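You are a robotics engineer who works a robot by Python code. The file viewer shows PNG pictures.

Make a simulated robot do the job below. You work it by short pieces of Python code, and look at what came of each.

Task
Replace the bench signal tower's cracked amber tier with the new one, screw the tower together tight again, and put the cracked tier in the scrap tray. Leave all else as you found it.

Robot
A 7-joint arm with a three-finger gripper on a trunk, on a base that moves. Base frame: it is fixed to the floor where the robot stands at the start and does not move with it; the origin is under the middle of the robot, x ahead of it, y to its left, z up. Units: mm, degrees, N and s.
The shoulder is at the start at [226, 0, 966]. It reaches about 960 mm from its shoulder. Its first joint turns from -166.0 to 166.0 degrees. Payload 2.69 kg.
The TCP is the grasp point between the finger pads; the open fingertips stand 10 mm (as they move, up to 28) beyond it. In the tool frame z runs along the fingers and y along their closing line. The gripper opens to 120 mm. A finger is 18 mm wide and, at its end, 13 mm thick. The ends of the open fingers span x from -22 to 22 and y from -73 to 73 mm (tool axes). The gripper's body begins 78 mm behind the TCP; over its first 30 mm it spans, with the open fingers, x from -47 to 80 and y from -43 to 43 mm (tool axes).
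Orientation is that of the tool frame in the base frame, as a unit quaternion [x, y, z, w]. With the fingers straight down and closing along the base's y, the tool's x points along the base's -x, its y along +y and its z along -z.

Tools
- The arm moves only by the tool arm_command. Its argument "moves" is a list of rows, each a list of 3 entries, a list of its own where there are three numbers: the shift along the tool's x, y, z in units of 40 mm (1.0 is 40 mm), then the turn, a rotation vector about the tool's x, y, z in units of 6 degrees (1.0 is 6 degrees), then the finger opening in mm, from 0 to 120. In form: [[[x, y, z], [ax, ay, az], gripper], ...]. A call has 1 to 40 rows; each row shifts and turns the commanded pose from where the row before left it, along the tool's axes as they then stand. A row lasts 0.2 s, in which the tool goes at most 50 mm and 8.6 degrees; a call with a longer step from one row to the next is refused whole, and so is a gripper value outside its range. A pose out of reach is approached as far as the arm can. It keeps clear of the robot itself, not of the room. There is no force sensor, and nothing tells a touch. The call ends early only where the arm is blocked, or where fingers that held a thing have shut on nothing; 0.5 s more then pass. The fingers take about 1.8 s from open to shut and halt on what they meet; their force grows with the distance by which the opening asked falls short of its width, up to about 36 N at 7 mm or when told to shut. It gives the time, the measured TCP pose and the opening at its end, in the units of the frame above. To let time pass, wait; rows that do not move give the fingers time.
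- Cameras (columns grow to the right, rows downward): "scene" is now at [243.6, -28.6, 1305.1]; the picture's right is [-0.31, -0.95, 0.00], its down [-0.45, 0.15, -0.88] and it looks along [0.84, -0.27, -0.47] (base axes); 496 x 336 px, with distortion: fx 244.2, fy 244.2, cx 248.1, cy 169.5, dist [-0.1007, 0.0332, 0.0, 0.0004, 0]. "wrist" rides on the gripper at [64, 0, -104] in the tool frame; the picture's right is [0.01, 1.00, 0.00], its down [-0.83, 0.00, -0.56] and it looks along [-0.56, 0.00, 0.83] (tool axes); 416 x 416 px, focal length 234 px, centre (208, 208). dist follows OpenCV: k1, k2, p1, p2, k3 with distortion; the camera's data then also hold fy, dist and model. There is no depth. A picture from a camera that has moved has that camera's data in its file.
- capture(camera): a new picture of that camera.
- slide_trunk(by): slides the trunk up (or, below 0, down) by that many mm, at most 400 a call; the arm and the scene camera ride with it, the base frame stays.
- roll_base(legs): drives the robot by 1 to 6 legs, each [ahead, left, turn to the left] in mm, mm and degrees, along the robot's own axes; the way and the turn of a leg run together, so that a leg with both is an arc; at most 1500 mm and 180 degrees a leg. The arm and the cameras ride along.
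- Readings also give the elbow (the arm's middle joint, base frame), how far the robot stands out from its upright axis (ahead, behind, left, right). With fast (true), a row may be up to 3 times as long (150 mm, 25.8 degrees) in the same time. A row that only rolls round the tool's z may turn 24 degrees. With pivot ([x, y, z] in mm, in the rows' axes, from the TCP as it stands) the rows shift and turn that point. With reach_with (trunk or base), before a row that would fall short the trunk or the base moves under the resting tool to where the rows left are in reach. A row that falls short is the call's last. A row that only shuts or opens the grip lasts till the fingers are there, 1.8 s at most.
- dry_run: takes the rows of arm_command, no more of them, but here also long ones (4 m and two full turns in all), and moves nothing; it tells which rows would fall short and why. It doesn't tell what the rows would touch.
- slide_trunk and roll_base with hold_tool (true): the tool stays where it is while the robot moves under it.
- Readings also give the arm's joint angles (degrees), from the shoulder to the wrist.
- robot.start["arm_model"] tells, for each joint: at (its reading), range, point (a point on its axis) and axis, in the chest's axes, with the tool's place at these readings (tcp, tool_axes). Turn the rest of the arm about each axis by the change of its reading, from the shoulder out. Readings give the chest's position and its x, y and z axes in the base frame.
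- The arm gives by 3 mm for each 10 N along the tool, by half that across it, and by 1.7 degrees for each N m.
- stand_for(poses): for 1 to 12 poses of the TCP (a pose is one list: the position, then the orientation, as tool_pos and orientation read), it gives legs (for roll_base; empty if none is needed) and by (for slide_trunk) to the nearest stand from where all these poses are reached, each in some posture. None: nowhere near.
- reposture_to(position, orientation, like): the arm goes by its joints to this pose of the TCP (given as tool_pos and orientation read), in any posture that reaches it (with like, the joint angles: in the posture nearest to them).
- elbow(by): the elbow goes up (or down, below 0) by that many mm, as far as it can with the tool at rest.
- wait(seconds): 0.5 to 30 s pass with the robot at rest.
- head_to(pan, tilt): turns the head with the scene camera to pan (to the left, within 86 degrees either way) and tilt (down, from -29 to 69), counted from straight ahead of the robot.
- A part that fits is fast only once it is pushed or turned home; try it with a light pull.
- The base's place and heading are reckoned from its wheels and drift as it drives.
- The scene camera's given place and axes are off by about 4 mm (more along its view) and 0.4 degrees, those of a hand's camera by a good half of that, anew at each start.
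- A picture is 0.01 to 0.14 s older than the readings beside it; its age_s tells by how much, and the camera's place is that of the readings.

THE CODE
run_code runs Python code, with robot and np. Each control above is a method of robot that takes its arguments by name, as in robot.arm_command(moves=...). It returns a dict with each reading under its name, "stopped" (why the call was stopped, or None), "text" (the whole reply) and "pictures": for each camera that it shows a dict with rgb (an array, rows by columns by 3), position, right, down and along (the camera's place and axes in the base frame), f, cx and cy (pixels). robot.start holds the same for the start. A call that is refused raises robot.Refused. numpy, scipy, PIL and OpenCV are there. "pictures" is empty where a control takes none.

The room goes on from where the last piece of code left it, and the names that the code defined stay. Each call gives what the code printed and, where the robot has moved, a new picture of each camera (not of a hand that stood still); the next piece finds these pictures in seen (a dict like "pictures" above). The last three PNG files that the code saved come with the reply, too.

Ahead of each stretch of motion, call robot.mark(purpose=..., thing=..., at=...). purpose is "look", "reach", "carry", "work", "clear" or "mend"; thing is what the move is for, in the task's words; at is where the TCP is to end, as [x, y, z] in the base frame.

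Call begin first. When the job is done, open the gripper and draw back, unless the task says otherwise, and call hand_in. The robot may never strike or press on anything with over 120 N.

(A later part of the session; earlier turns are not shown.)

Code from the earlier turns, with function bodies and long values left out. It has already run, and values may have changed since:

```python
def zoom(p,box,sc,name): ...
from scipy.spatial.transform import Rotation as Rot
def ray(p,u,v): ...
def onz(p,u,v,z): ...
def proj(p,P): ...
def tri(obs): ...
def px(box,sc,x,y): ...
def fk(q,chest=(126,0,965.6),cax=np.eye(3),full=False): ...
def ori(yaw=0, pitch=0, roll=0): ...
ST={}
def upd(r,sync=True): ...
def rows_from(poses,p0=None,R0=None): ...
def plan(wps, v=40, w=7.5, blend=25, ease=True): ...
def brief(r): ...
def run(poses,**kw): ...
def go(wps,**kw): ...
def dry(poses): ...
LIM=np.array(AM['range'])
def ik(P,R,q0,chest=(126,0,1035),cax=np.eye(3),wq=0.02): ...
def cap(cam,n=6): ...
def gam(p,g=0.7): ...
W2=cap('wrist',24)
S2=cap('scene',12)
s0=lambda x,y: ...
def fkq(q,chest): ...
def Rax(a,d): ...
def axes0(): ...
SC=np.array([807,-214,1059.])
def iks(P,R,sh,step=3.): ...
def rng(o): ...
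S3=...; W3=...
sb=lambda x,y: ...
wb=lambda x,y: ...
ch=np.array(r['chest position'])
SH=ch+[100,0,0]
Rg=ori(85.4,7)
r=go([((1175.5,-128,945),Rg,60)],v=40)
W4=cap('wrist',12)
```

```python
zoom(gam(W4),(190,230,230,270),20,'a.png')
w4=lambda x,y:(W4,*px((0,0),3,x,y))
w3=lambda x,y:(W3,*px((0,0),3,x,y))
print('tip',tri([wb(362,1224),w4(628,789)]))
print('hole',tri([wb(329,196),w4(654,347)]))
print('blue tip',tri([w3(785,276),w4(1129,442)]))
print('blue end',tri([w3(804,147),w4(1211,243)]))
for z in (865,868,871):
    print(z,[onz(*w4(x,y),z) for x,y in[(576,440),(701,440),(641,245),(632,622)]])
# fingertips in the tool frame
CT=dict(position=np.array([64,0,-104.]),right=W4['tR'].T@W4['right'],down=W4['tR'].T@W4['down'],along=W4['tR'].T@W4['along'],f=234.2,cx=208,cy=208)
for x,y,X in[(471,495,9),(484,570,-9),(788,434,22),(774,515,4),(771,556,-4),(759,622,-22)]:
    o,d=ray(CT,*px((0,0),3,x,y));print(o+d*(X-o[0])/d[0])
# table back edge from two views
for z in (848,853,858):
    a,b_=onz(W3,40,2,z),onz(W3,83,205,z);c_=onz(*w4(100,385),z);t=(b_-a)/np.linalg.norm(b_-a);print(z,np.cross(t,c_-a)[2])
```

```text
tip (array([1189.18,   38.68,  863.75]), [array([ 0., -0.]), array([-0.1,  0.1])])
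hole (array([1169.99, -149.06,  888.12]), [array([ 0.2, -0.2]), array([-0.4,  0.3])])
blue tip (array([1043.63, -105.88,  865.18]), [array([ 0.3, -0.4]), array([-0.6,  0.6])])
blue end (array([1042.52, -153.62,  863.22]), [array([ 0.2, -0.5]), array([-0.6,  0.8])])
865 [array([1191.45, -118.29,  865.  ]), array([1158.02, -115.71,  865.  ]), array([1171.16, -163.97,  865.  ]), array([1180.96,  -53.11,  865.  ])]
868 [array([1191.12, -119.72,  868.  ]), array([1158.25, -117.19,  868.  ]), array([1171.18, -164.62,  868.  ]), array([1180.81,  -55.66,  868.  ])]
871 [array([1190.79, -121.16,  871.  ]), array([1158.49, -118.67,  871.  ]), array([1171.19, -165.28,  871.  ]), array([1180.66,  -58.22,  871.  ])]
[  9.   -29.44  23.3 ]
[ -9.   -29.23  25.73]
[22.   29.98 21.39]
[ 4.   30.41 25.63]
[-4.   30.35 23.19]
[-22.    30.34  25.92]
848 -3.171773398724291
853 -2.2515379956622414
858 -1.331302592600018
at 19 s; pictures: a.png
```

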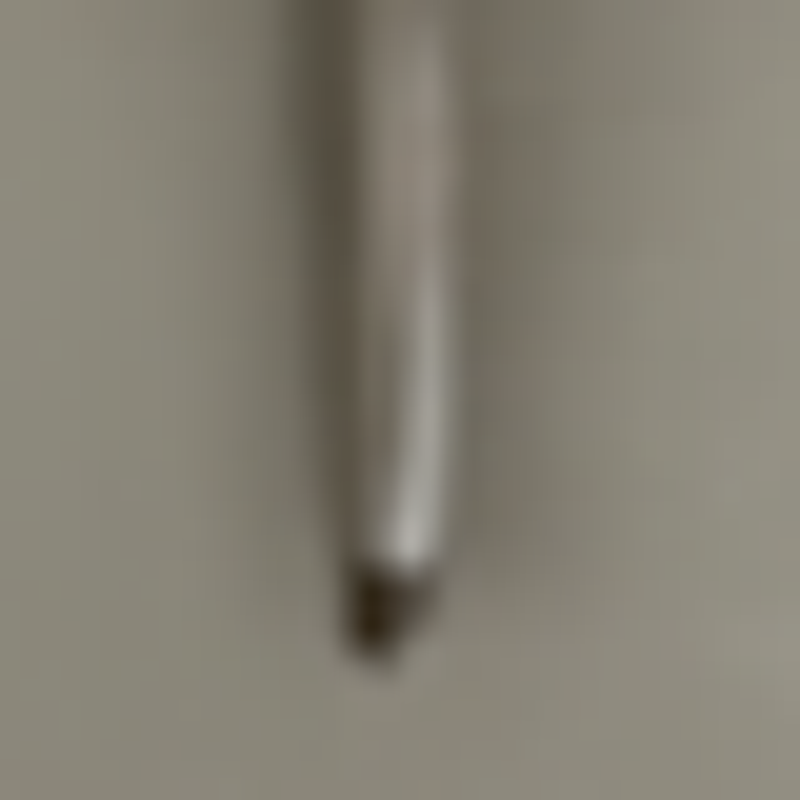

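```python
upd(ST['r'])
Rg=ori(85,7.5)
r=go([((1174.7,-120,887),Rg,48)],v=25)
if not r['stopped']:
    r=run([(ST['p'],ST['R'],0)])
    PICK=(ST['mp'].copy(),ST['mR'].copy())
def capw(n=10):
    W=cap('wrist',n);W['tp']=ST['mp'].copy();W['tR']=ST['mR'].copy();W['J']=ST['r']['joint angles'];return W
W5=capw();S5=cap('scene',8)
zoom(gam(W5),(0,0,416,416),3,'a.png')
print(W5['tR'].T@(W5['position']-W5['tp']))
```

```text
t 20.4 pos [1171.2, -122.7, 890.3] q [-0.676, 0.735, 0.045, 0.043] grip 47.8 J [54.2, 99.6, -93.6, 48.1, -73.3, 94.2, 89.7] elbow [818.0, -81.3, 1095.9] trunk [-613.0, 0.0] stopped None
  err [-3.5 -2.7  3.3] [-0.34  0.49  0.24]
t 21.4 pos [1170.8, -124.2, 891.1] q [-0.672, 0.738, 0.045, 0.044] grip 34.4 J [54.3, 99.6, -93.5, 48.3, -73.2, 94.3, 90.1] elbow [816.9, -83.2, 1093.3] trunk [-613.0, 0.0] stopped None
  err [-3.9 -4.2  4.1] [-0.26  0.44 -0.33]
[  63.59   -0.78 -102.09]
at 21 s; pictures: scene, wrist, a.png
```

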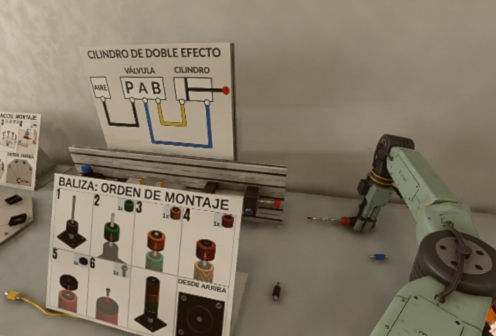

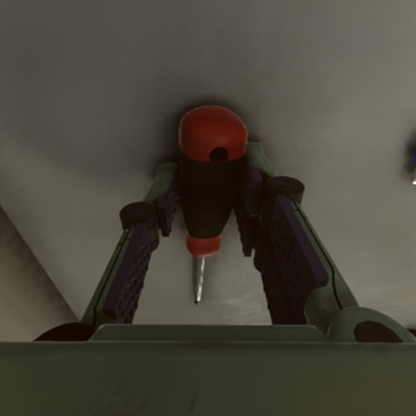

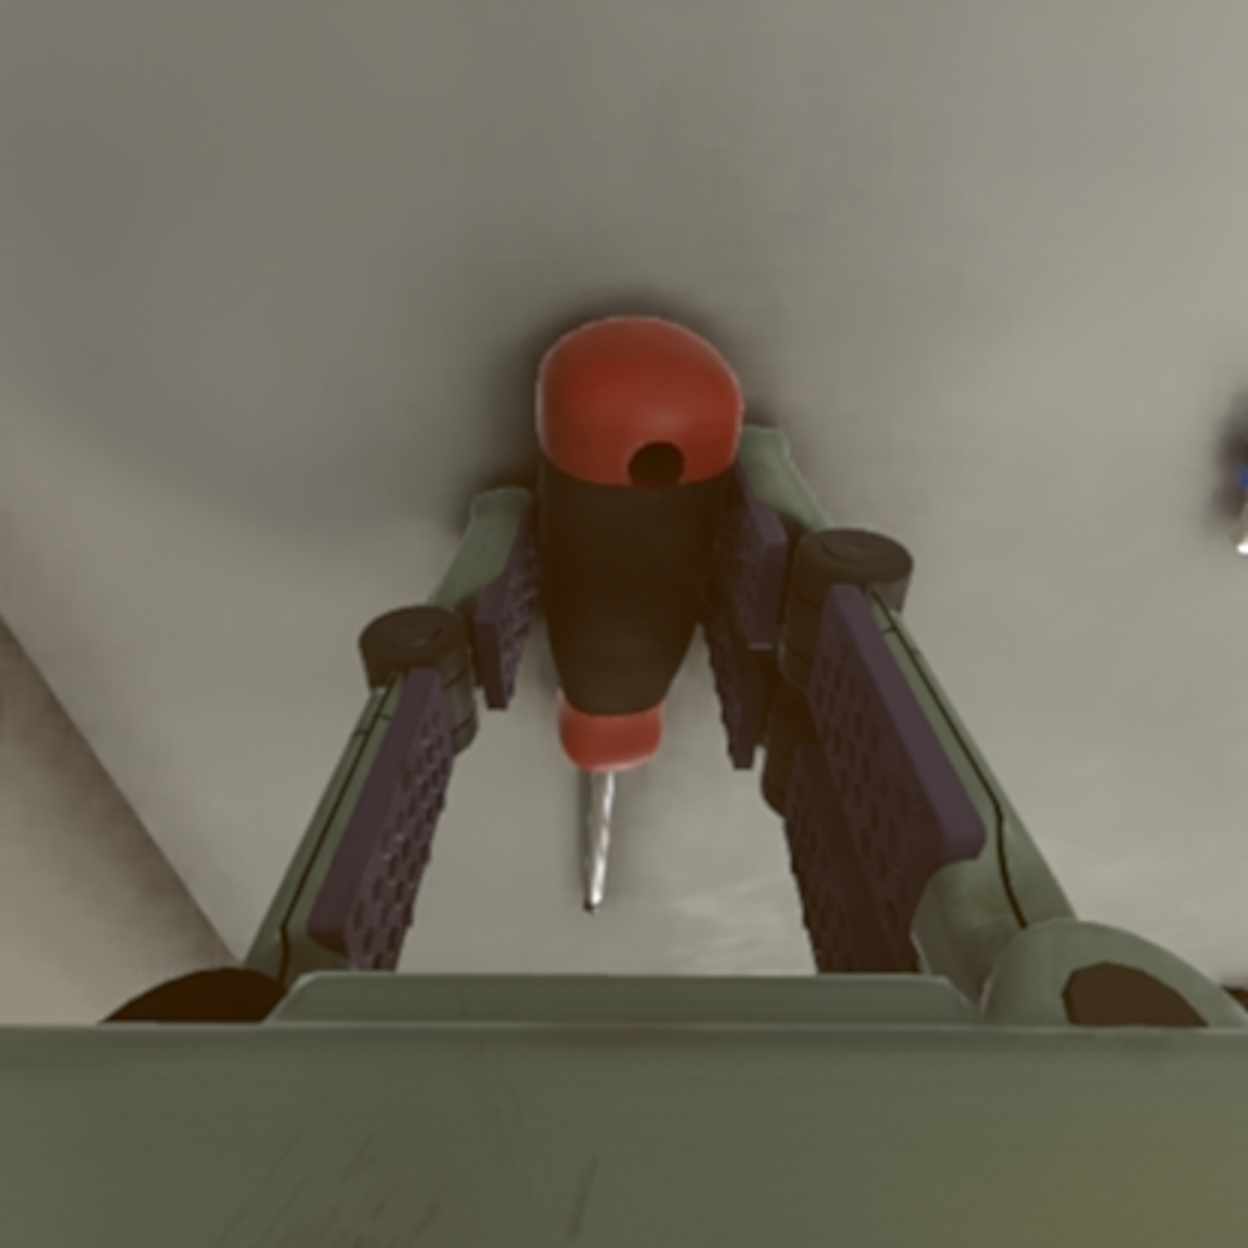

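```python
robot.mark(purpose="carry",thing="screwdriver to the tower's screw",at=[795,-225,1220])
r=go([((1140,-120,1000),None,0)],v=35)
W6=capw();S6=cap('scene',8)
zoom(gam(W6),(108,90,308,340),5,'a.png')
zoom(gam(S6),(280,130,420,240),8,'b.png')
print(W6['tR'].T@(W6['position']-W6['tp']))
```

```text
t 22.8 pos [1139.5, -123.3, 999.4] q [-0.675, 0.735, 0.044, 0.049] grip 34.4 J [57.9, 108.2, -89.1, 50.2, -68.7, 102.2, 90.9] elbow [790.5, -84.4, 1149.8] trunk [-613.0, 0.0] stopped None
  err [-0.5 -3.3 -0.6] [ 0.04 -0.09  0.12]
[  64.63   -1.67 -104.9 ]
at 23 s; pictures: scene, wrist, a.png, b.png
```

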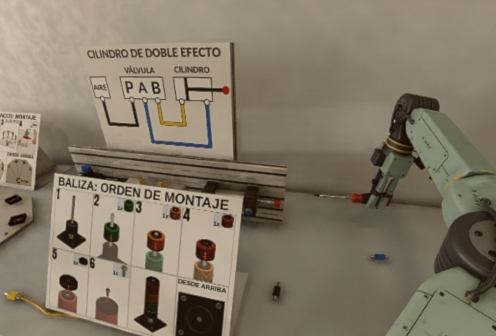

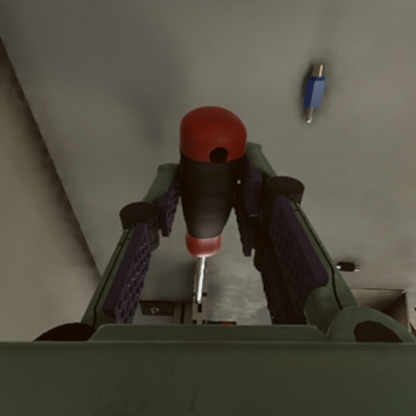

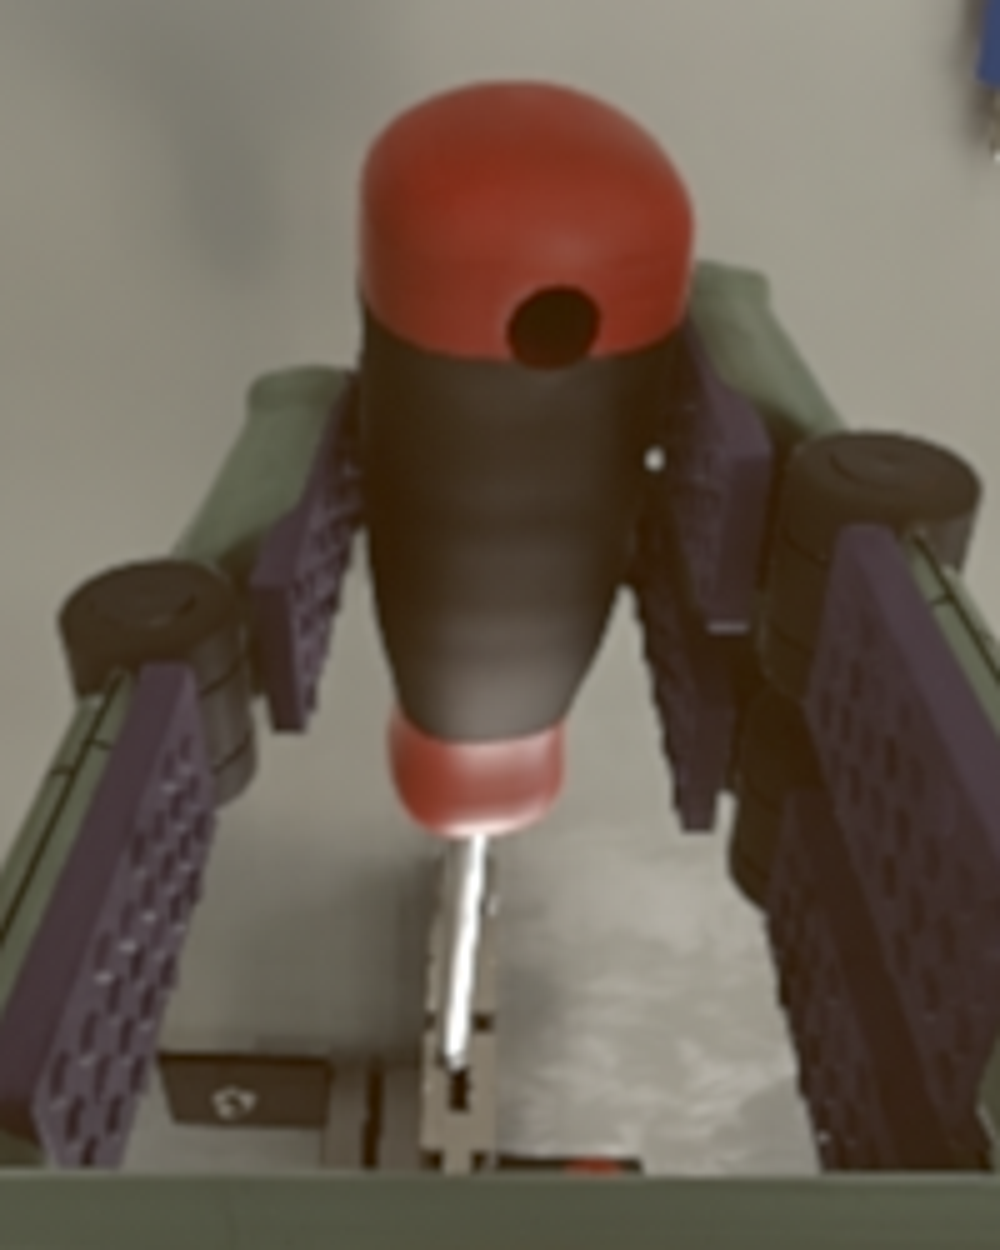

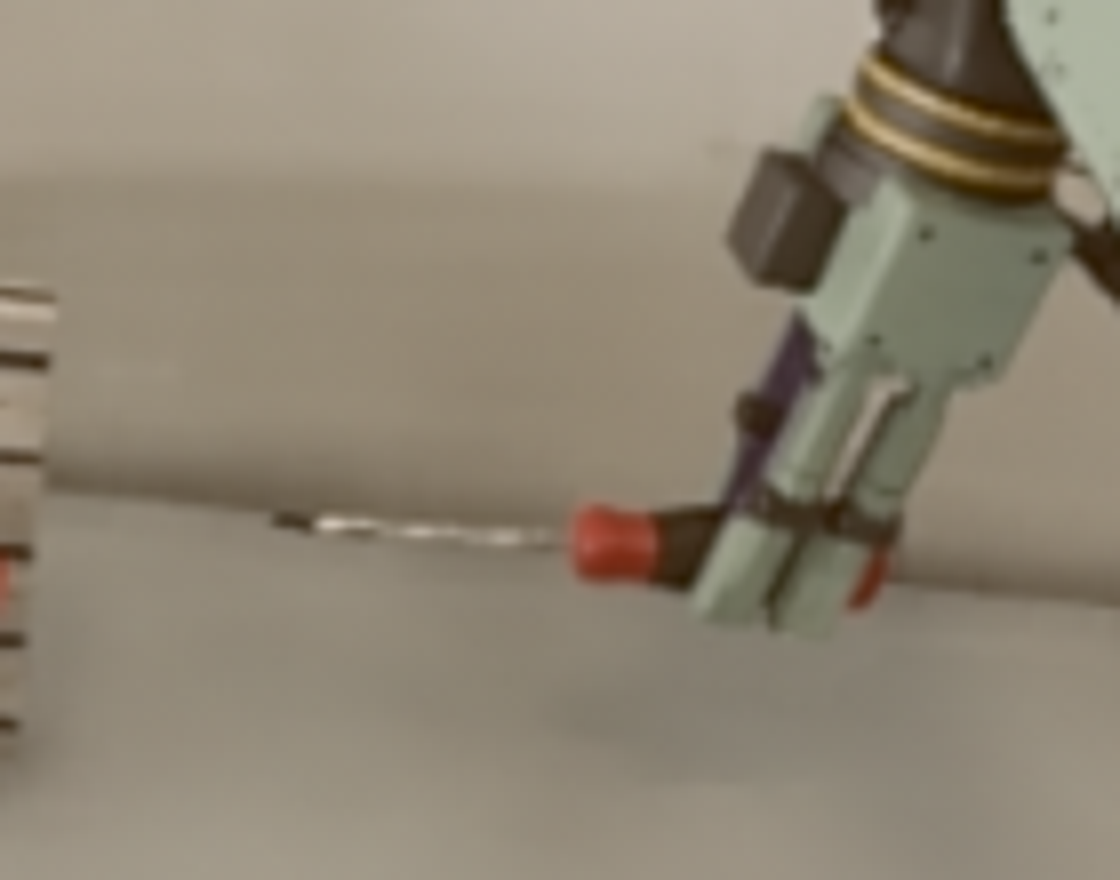

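```python
def totool(W,X): return W['tR'].T@(np.array(X)-W['tp'])
CT=dict(position=np.array([64,0,-104.]),f=234.2,cx=208,cy=208)
M=np.mean([W['tR'].T@np.c_[W['right'],W['down'],W['along']] for W in (W4,W5,W6)],0);U,_,Vt=np.linalg.svd(M);M=U@Vt
for W in (W4,W5,W6): print(np.degrees(Rot.from_matrix(M.T@W['tR'].T@np.c_[W['right'],W['down'],W['along']]).as_rotvec()))
CT['right'],CT['down'],CT['along']=M.T
def wcam(W):
    return dict(position=W['tp']+W['tR']@CT['position'],right=W['tR']@CT['right'],down=W['tR']@CT['down'],along=W['tR']@CT['along'],f=234.2,cx=208,cy=208)
sb=lambda x,y:(S6,*px((280,130),8,x,y))
for Wc in (W6,wcam(W6)):
    wb=lambda x,y:(Wc,*px((108,90),5,x,y))
    X,e=tri([sb(270,519),wb(453,1071)]);print('tip',totool(W6,X),e)
    X,e=tri([sb(598,544),wb(477,765)]);print('collar',totool(W6,X),e)
for z in (861,864,867): print(totool(W5,onz(wcam(W5),*px((0,0),3,590,914),z)))
for x,y,X in[(527,205,30),(503,480,0),(477,765,-57)]:
    o,d=ray(CT,*px((108,90),5,x,y));print(o+d*(X-o[0])/d[0])
```

```text
[-0.02  0.03 -0.08]
[-0.06  0.1  -0.04]
[ 0.08 -0.13  0.13]
tip [-158.73  -10.71   47.95] [array([-0.2, -0.7]), array([ 1.1, -1.6])]
collar [-51.3   -3.2   27.16] [array([-0.6, -1.1]), array([ 2.7, -3.4])]
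tip [-158.85   -8.63   47.35] [array([-0.1, -0.4]), array([ 0.7, -1. ])]
collar [-51.58  -1.44  26.61] [array([-0.5, -0.9]), array([ 2.2, -2.8])]
[-167.63  -11.7    51.44]
[-162.08  -11.42   47.72]
[-156.53  -11.14   44.  ]
[30.    2.88 18.76]
[ 0.    0.53 14.81]
[-57.    -3.14  29.54]
at 23 s; pictures: none, as the robot has not moved
```

```python
TIP=np.array([-159.5,-9.3,46.5]);HC=np.array([0,0.5,16.])
def Rw(psi):
    d=(TIP-HC)/np.linalg.norm(TIP-HC);f=np.array([0,0,1.]);f=f-d*(f@d);f/=np.linalg.norm(f)
    up=-d;l=np.cross(up,f)
    return Rax([0,0,1],psi)@np.array([f,l,up])
def wp(tip,psi,g=0):
    R=Rw(psi);return (np.array(tip,float)-R@TIP,R,g)
base=np.array(ST['r']['robot x, y, heading'])
pl=plan([wp(SC+[base[0],base[1],40],-25)],v=40,w=7.5)
dry(pl)
q=ST['r']['joint angles']
for P,Q,g in pl[1::2]:
    q,e=ik(P,Q,q,chest=ST['r']['chest position']);print(np.round(P),np.round(P+Q@TIP),np.round(q),round(e,1))
```

```text
every row is in reach
[1140. -110. 1026.] [1150.   49.  980.] [ 61. 112. -88.  61. -72.  98.  91.] 0.0
[1141.  -98. 1062.] [1136.   50.  986.] [ 65. 117. -85.  72. -77.  93.  90.] 0.0
[1141.  -85. 1097.] [1126.   45.  994.] [ 69. 121. -83.  82. -83.  87.  88.] 0.0
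[1142.  -72. 1132.] [1122.   34. 1005.] [ 73. 124. -79.  90. -90.  82.  86.] 0.0
[1142.  -59. 1168.] [1124.   18. 1022.] [  76.  124.  -74.   98. -100.   79.   84.] 0.0
[1142.  -47. 1203.] [1132.    0. 1044.] [  80.  124.  -70.  104. -109.   75.   80.] 0.0
[1143.  -34. 1238.] [1145.  -18. 1073.] [  84.  124.  -67.  109. -118.   68.   76.] 0.0
[1143.  -24. 1265.] [1157.  -32. 1099.] [  87.  123.  -66.  112. -124.   62.   73.] 0.0
at 23 s; pictures: scene, wrist
```

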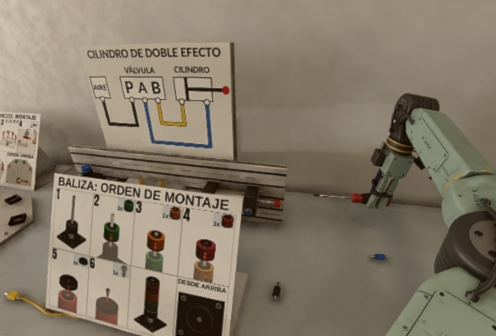

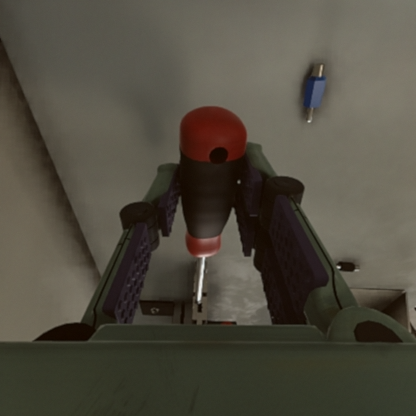

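```python
r=run(pl)
if not r['stopped']:
    r=upd(robot.roll_base(legs=[[-352,-181,0]]));print(r['text'])
W7=capw();S7=cap('scene',10)
zoom(gam(W7),(148,220,268,340),8,'a.png')
zoom(gam(S7),(280,60,420,240),6,'b.png')
print(ST['mp']+ST['mR']@TIP)
```

```text
t 26.4 pos [1142.7, -27.2, 1266.0] q [0.758, -0.141, 0.616, 0.158] grip 28.9 J [78.3, 107.6, -57.4, 111.8, -131.5, 75.8, 60.7] elbow [679.9, -139.9, 1162.7] trunk [-613.0, 0.0] stopped None
  err [-0.4 -2.8  1.3] [-0.23  0.28  0.14]
clock: 29.1
tool_pos: [795.3, -201.3, 1265.8]
orientation: [0.757, -0.141, 0.619, 0.156]
grip_width: 28.9
joint angles: [78.2, 107.5, -57.5, 112.0, -132.0, 75.7, 61.1]
elbow: [332.9, -319.1, 1162.7]
trunk travel left (down, up): [-613.0, 0.0]
robot x, y, heading: [2.7, 1.2, 0.4]
stands out: [824.0, 306.0, 306.0, 396.0]
chest position: [130.6, 4.1, 1036.4]
chest axes: [[0.9999, 0.0106, 0.0002], [-0.0106, 0.9999, 0.0001], [-0.0002, -0.0001, 1.0]]
head pan, tilt: [3.0, 30.0]
[ 809.61 -208.67 1100.18]
at 29 s; pictures: scene, wrist, a.png, b.png
```

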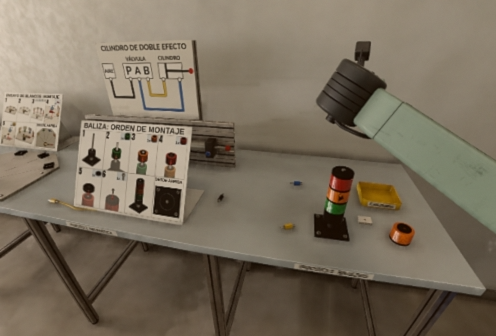

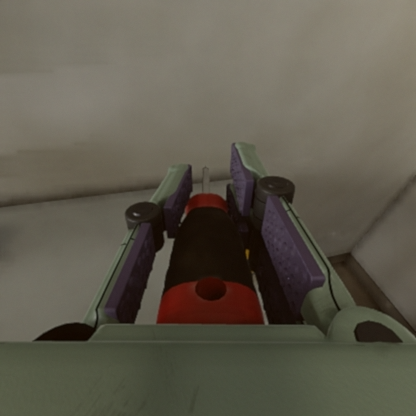

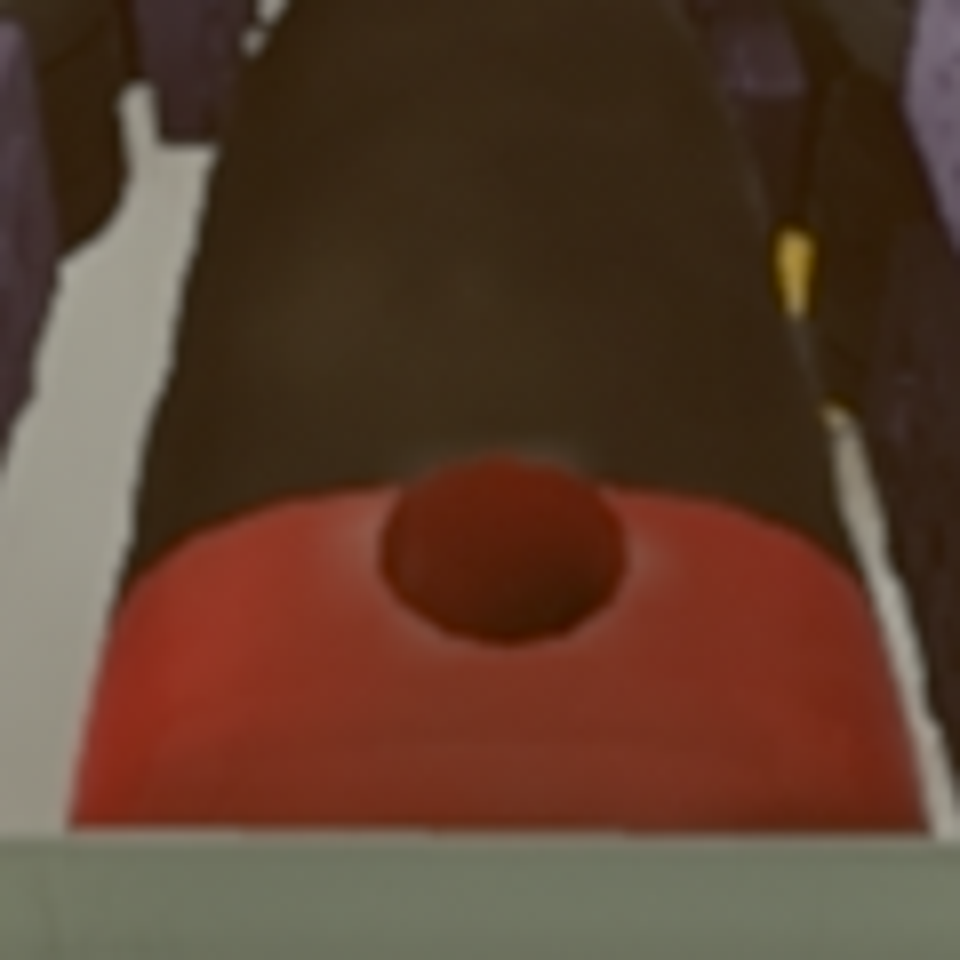

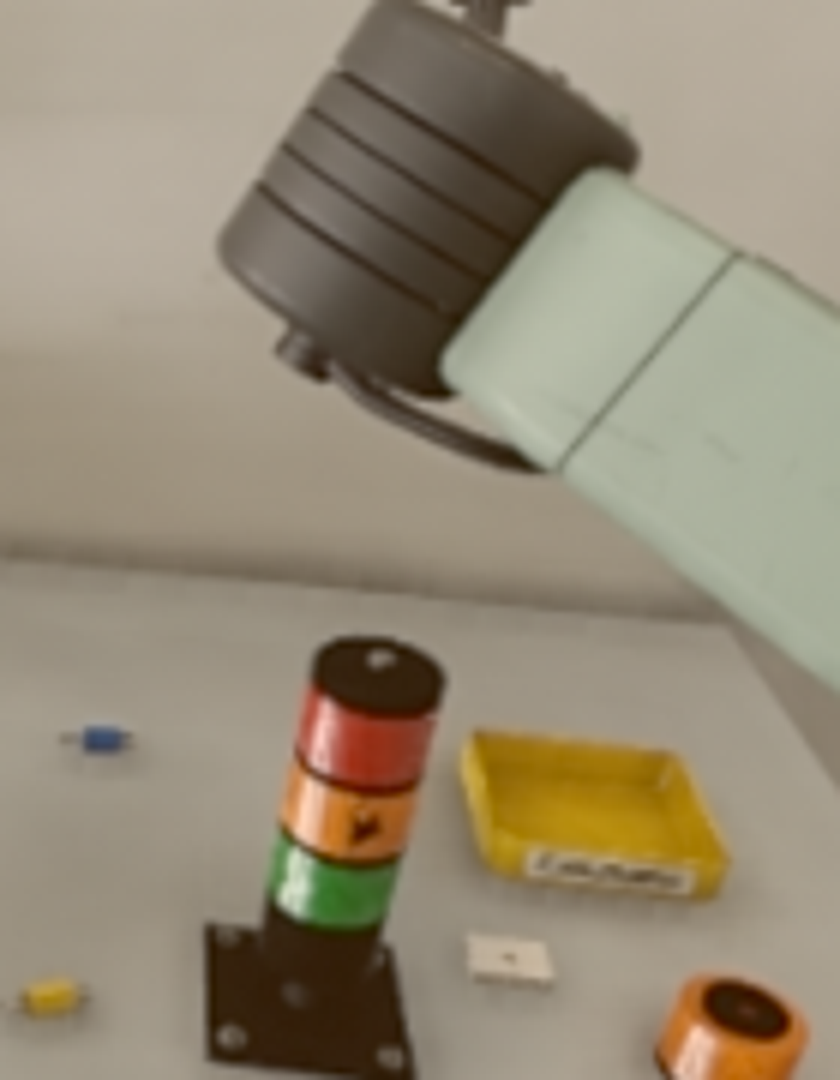

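```python
zoom(gam(W7,0.6),(128,130,288,330),6,'a.png')
d=np.abs(S7['avg']-np.roll(S2['avg'],1,1)).mean(2)
zoom(gam(S7),(160,100,320,240),6,'b.png')
```

```text
at 29 s; pictures: a.png, b.png
```

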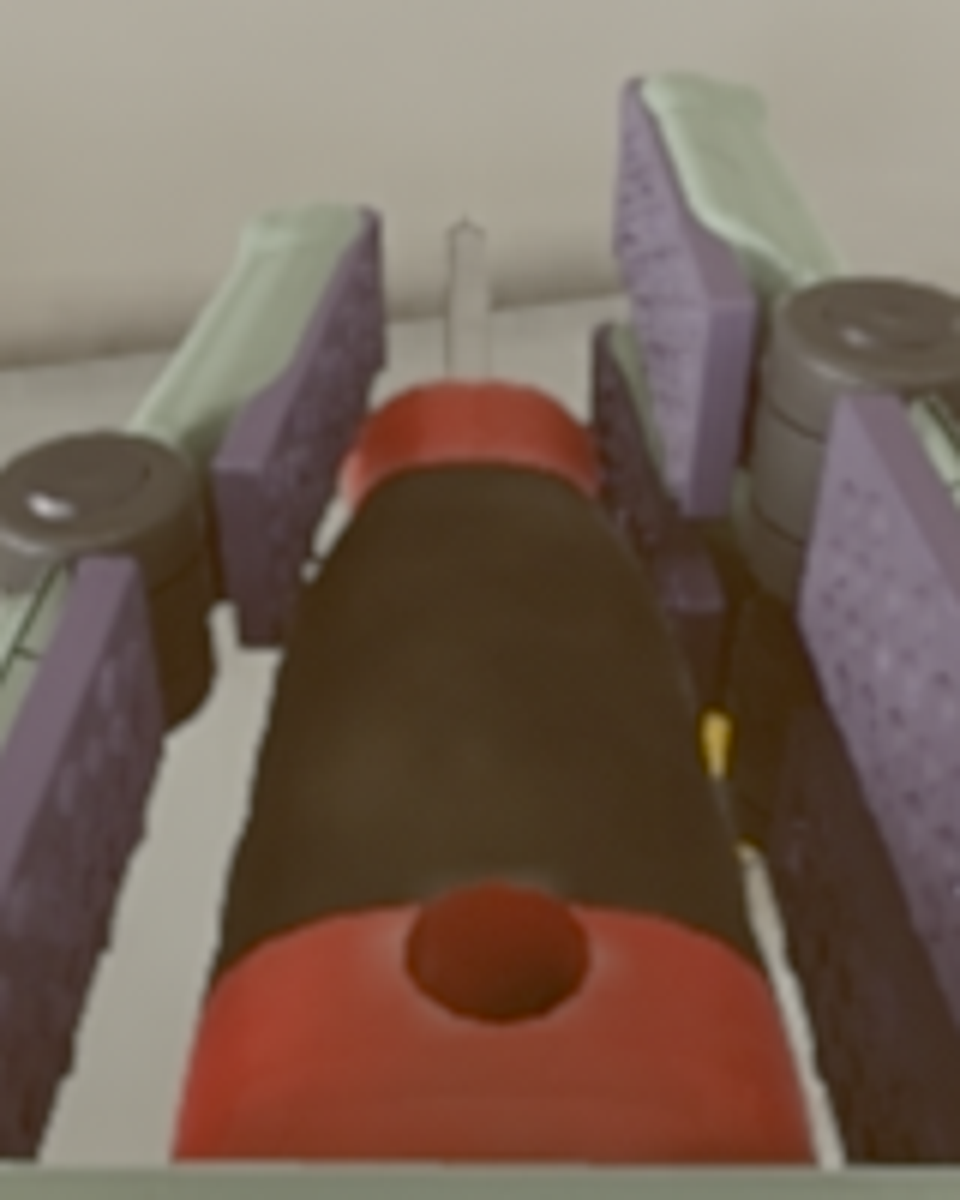

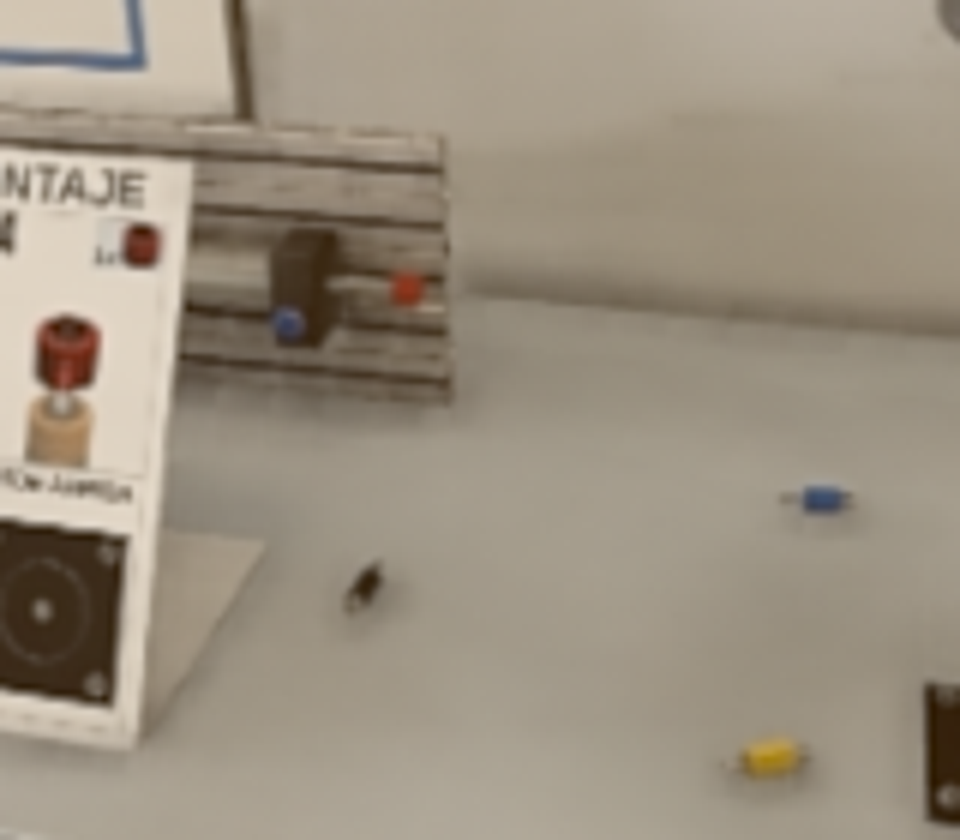

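```python
TIP=np.array([-32.5,-4,116.]);HC=np.array([-2,0.5,-67.])
def Ri(yaw,tilt=(0,0)):
    d=(TIP-HC)/np.linalg.norm(TIP-HC)
    A=Rot.align_vectors([[0,0,1]],[d])[0].as_matrix()
    return Rot.from_rotvec(np.radians([tilt[0],tilt[1],0])).as_matrix()@ori(yaw)@A
LIM0=LIM.copy()
def bestq(P,R,sh):
    global LIM
    LIM=LIM0.copy();LIM[1,1]=140;LIM[5,1]=150;LIM[6]=[-181,181]
    o=[x for x in iks(P,R,sh,step=1.) if x[0][5]>0 and x[0][1]>0 and x[0][2]<0];LIM=LIM0.copy()
    o=[x for x in o if x[0][1]<=123.8]
    return min(o,key=lambda x:x[0][5]) if o else None
for bx in (0,60,120,200,290):
    print(bx)
    for yaw in (0,-90,-180,-270):
        R=Ri(yaw);P=SC-[0,0,3]-R@TIP
        b_=bestq(P,R,(230+bx,4,1036))
        print('  ',yaw,None if b_ is None else (np.round(b_[0],1),np.round(b_[2])))
```

```text
0
   0 None
   -90 None
   -180 (array([ 45.8, 123.6, -87. ,  41.4, -69.9, 106.9,   1. ]), array([ 464., -186., 1237.]))
   -270 (array([ 34. , 123.7, -96. ,  26.9, -79.1, 117.4,  81.4]), array([ 500., -136., 1233.]))
60
   0 (array([  48.4,  123.6,  -86. ,   43.7,  -65.7,  125.5, -177.2]), array([ 515., -196., 1237.]))
   -90 (array([ 56.6, 123.6, -82. ,  51.8, -56. , 113.4, -82.6]), array([ 483., -225., 1239.]))
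   -180 (array([ 61.5, 123.6, -77. ,  62.5, -66.8, 105.9,   9.8]), array([ 461., -239., 1242.]))
   -270 (array([ 54. , 123.6, -80. ,  56. , -75.6, 118.2,  96. ]), array([ 492., -216., 1240.]))
120
   0 (array([  63.5,  123.3,  -76. ,   63.7,  -59.8,  124.1, -167.7]), array([ 513., -246., 1241.]))
   -90 (array([ 70.3, 123.6, -74. ,  68.7, -51.9, 111.3, -76.7]), array([ 481., -262., 1243.]))
   -180 (array([ 73.8, 123.7, -70. ,  76.8, -62.8, 105.1,  14.4]), array([ 463., -268., 1246.]))
   -270 (array([ 66.9, 123.4, -72. ,  72.2, -70.5, 118.2, 102.9]), array([ 496., -254., 1243.]))
200
   0 (array([  79.5,  123.2,  -67. ,   81.5,  -52.7,  122.5, -161.8]), array([ 515., -279., 1245.]))
   -90 (array([ 85.9, 123. , -65. ,  84.6, -46.8, 110. , -72.9]), array([ 483., -287., 1245.]))
   -180 (array([ 88.7, 122.9, -61. ,  91.2, -57.6, 104.8,  17.6]), array([ 468., -288., 1246.]))
   -270 (array([ 82. , 123.1, -63. ,  88.1, -63.9, 118. , 107.8]), array([ 502., -282., 1246.]))
290
   0 (array([  96.7,  123.2,  -58. ,   95.9,  -45.4,  121.2, -160.6]), array([ 516., -289., 1249.]))
   -90 (array([103.9, 123.7, -57. ,  97.7, -39.4, 108.3, -74.3]), array([ 479., -284., 1252.]))
   -180 (array([106.1, 122.5, -52. , 103.3, -50.3, 103.8,  16.4]), array([ 466., -284., 1248.]))
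   -270 (array([ 99.6, 123.5, -54. , 101.5, -55.8, 116.3, 108. ]), array([ 500., -285., 1252.]))
at 29 s; pictures: none, as the robot has not moved
```

```python
z2=lambda x,y:onz(W2,*px((213,154),30,x,y),1059)
for a,b_ in(((400,550),(560,480)),((440,420),(515,590))):
    v=z2(*b_)-z2(*a);print(np.degrees(np.arctan2(v[1],v[0]))%90)
robot.mark(purpose="carry",thing="screwdriver to the tower's screw",at=[815,-235,1190])
r=upd(robot.roll_base(legs=[[155,-90,0]]));print(r['text'])
W8=capw();S8=cap('scene',10)
SH=np.array(r['chest position'])+100*np.array(r['chest axes'][0])
for yaw in range(-280,-49,20):
    o=[]
    for dz in (-3,12,25):
        R=Ri(yaw);b_=bestq(SC+[0,0,dz]-R@TIP,R,SH);o.append(round(b_[0][5],1))
    print(yaw,o,np.round(b_[0]),np.round(b_[2]))
print(np.abs(W8['avg']-W7['avg'])[200:320,180:240].mean())
```

```text
76.3363505743733
74.88322249222253
clock: 30.9
tool_pos: [954.2, -290.0, 1265.3]
orientation: [0.757, -0.143, 0.619, 0.157]
grip_width: 28.9
joint angles: [78.3, 107.5, -57.5, 112.0, -132.0, 75.7, 61.1]
elbow: [491.1, -402.1, 1160.4]
trunk travel left (down, up): [-613.0, 0.0]
robot x, y, heading: [164.9, -82.1, 0.1]
stands out: [825.0, 306.0, 306.0, 396.0]
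chest position: [289.7, -79.9, 1036.0]
chest axes: [[1.0, 0.0051, -0.0003], [-0.0051, 1.0, 0.0], [0.0003, 0.0, 1.0]]
head pan, tilt: [3.0, 30.0]
-280 [np.float64(120.4), np.float64(123.7), np.float64(125.7)] [ 65. 123. -62.  81. -64. 126. 129.] [ 541. -331. 1247.]
-260 [np.float64(117.7), np.float64(121.0), np.float64(123.0)] [ 66. 123. -61.  82. -66. 123. 109.] [ 535. -334. 1248.]
-240 [np.float64(114.5), np.float64(117.8), np.float64(119.9)] [ 68. 123. -60.  84. -66. 120.  89.] [ 527. -338. 1248.]
-220 [np.float64(111.3), np.float64(114.7), np.float64(116.8)] [ 70. 123. -59.  85. -66. 117.  69.] [ 520. -343. 1247.]
-200 [np.float64(108.8), np.float64(111.0), np.float64(113.0)] [ 72. 123. -59.  86. -63. 113.  49.] [ 510. -345. 1249.]
-180 [np.float64(106.2), np.float64(108.3), np.float64(110.4)] [ 73. 123. -59.  86. -61. 110.  29.] [ 504. -348. 1249.]
-160 [np.float64(103.7), np.float64(107.1), np.float64(109.2)] [ 73. 123. -59.  85. -58. 109.   9.] [ 502. -350. 1248.]
-140 [np.float64(104.2), np.float64(106.3), np.float64(108.4)] [ 74. 123. -60.  84. -54. 108. -11.] [ 500. -350. 1249.]
-120 [np.float64(105.0), np.float64(107.2), np.float64(109.3)] [ 73. 124. -61.  83. -52. 109. -31.] [ 503. -349. 1249.]
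-100 [np.float64(107.0), np.float64(109.2), np.float64(111.3)] [ 72. 124. -62.  81. -49. 111. -51.] [ 508. -347. 1249.]
-80 [np.float64(109.9), np.float64(112.2), np.float64(114.2)] [ 71. 124. -63.  79. -48. 114. -71.] [ 516. -344. 1248.]
-60 [np.float64(113.2), np.float64(115.4), np.float64(117.5)] [ 69. 124. -64.  77. -48. 118. -90.] [ 524. -340. 1248.]
1.2919861111111113
at 31 s; pictures: scene, wrist
```

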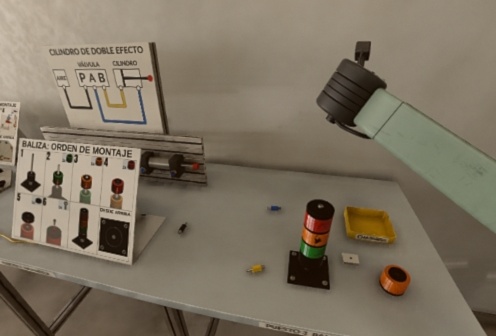

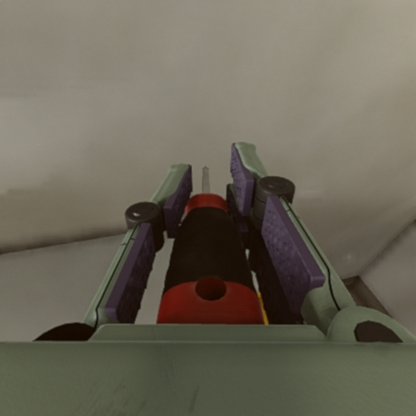

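```python
def wi(tip,yaw,tilt=(0,0),g=None):
    R=Ri(yaw,tilt);return (np.array(tip,float)-R@TIP,R,ST['g'] if g is None else g)
pl=plan([wi(SC+[0,0,25],-194.4)],v=35,w=6.5)
d=dry(pl)
if 'every row' in d['text']:
    r=run(pl)
    W9=capw();S9=cap('scene',12)
    zoom(gam(W9,0.6),(128,110,288,330),5,'a.png')
    zoom(gam(S9),(260,20,400,240),6,'b.png')
```

```text
every row is in reach
t 33.8 pos [818.3, -217.6, 1202.2] q [0.989, -0.127, 0.08, 0.02] grip 28.9 J [70.2, 120.2, -56.2, 86.6, -65.4, 115.2, 45.9] elbow [520.1, -349.7, 1232.3] trunk [-613.0, 0.0] stopped None
  err [-1.   0.7 -1.6] [ 0.3  -0.   -0.21]
at 34 s; pictures: scene, wrist, a.png, b.png
```

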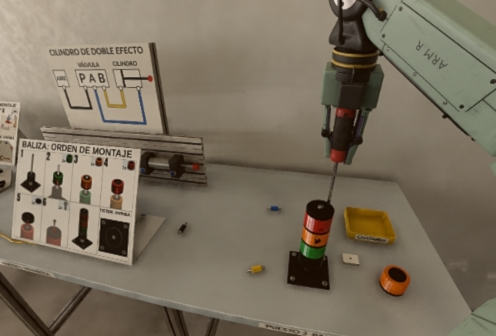

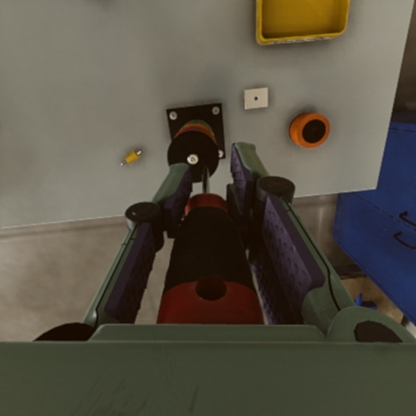

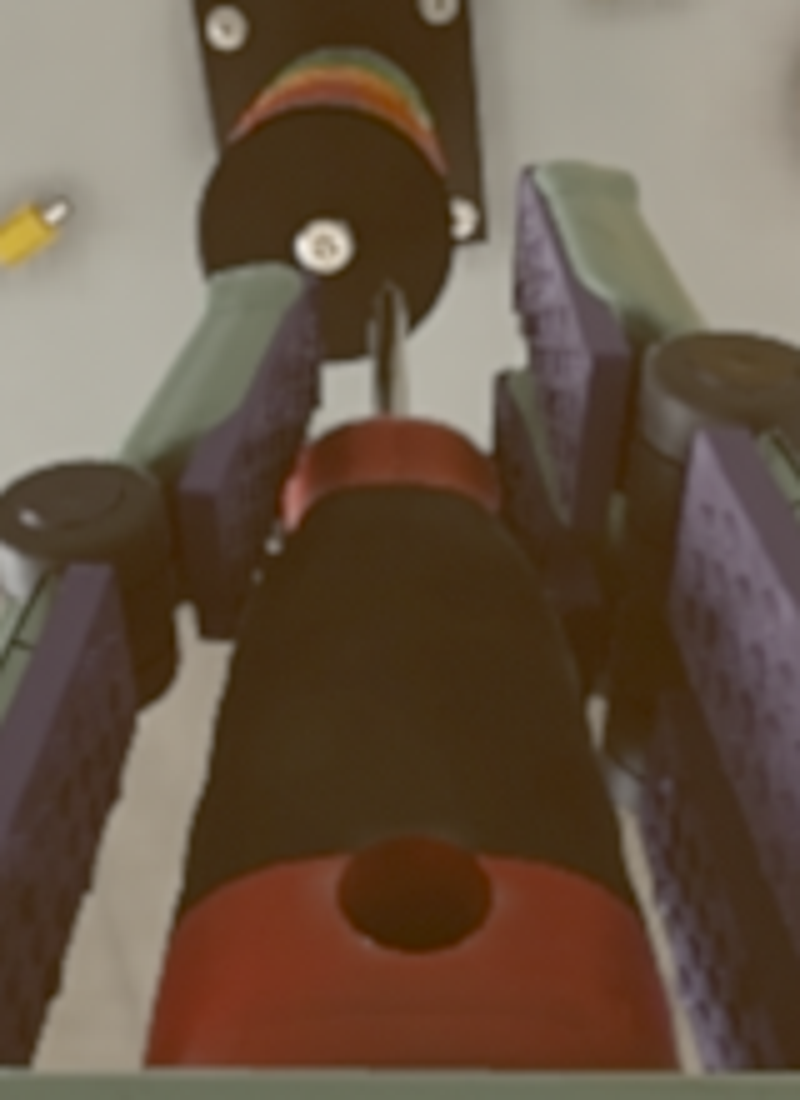

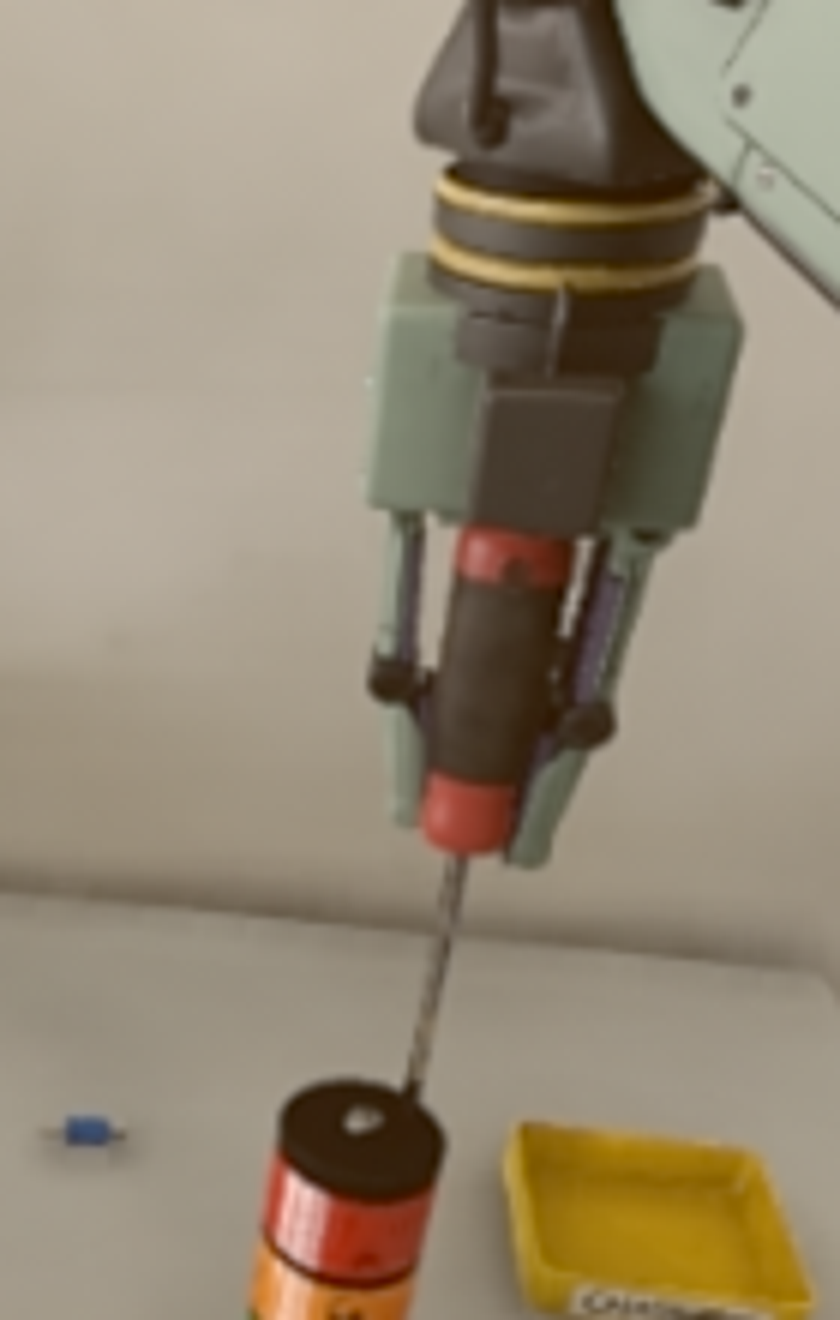

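```python
zoom(gam(S9,0.6),(305,175,350,225),20,'a.png')
zoom(gam(W9,0.6),(175,140,225,200),16,'b.png')
sb=lambda x,y:(S9,*px((260,20),6,x,y))
for Wc in (W9,wcam(W9)):
    wb=lambda x,y:(Wc,*px((128,110),5,x,y))
    X,e=tri([sb(362,1118),wb(324,246)]);print('screw',X,e,totool(W9,X))
    X,e=tri([sb(414,1085),wb(389,292)]);print('black',X,e,totool(W9,X))
    X,e=tri([sb(466,820),wb(390,505)]);print('collar',X,e,totool(W9,X))
    X,e=tri([(S9,350.3,258),(Wc,256,98)]);print('rest',X,e)
    X,e=tri([(S9,255.5,268.5),(Wc,131,157)]);print('yellow',X,e)
```

```text
screw [ 813.21 -200.3  1057.78] [array([0.1, 0. ]), array([-0.2, -0. ])] [-32.71 -18.21 140.65]
black [ 804.95 -212.74 1078.71] [array([0.1, 0. ]), array([-0.1, -0. ])] [-34.1   -3.68 119.48]
collar [ 803.37 -211.37 1178.04] [array([0.1, 0. ]), array([-0.2, -0. ])] [-19.75  -2.69  21.18]
rest [ 848.04 -318.38  860.3 ] [array([0.2, 0. ]), array([-0.2, -0. ])]
yellow [806.17 -69.21 860.49] [array([-0.5, -0.3]), array([0.7, 0. ])]
screw [ 811.68 -200.67 1058.75] [array([0.5, 0.1]), array([-1. , -0.1])] [-33.92 -17.45 139.48]
black [ 803.44 -213.09 1079.67] [array([0.5, 0.1]), array([-1. , -0.1])] [-35.3   -2.94 118.32]
collar [ 801.79 -211.7  1178.72] [array([0.5, 0.1]), array([-1.5, -0.1])] [-21.06  -1.96  20.28]
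rest [ 846.29 -318.46  862.23] [array([0.6, 0.1]), array([-0.8, -0. ])]
yellow [804.54 -69.81 862.13] [array([-0.2, -0.1]), array([0.3, 0. ])]
at 34 s; pictures: a.png, b.png
```

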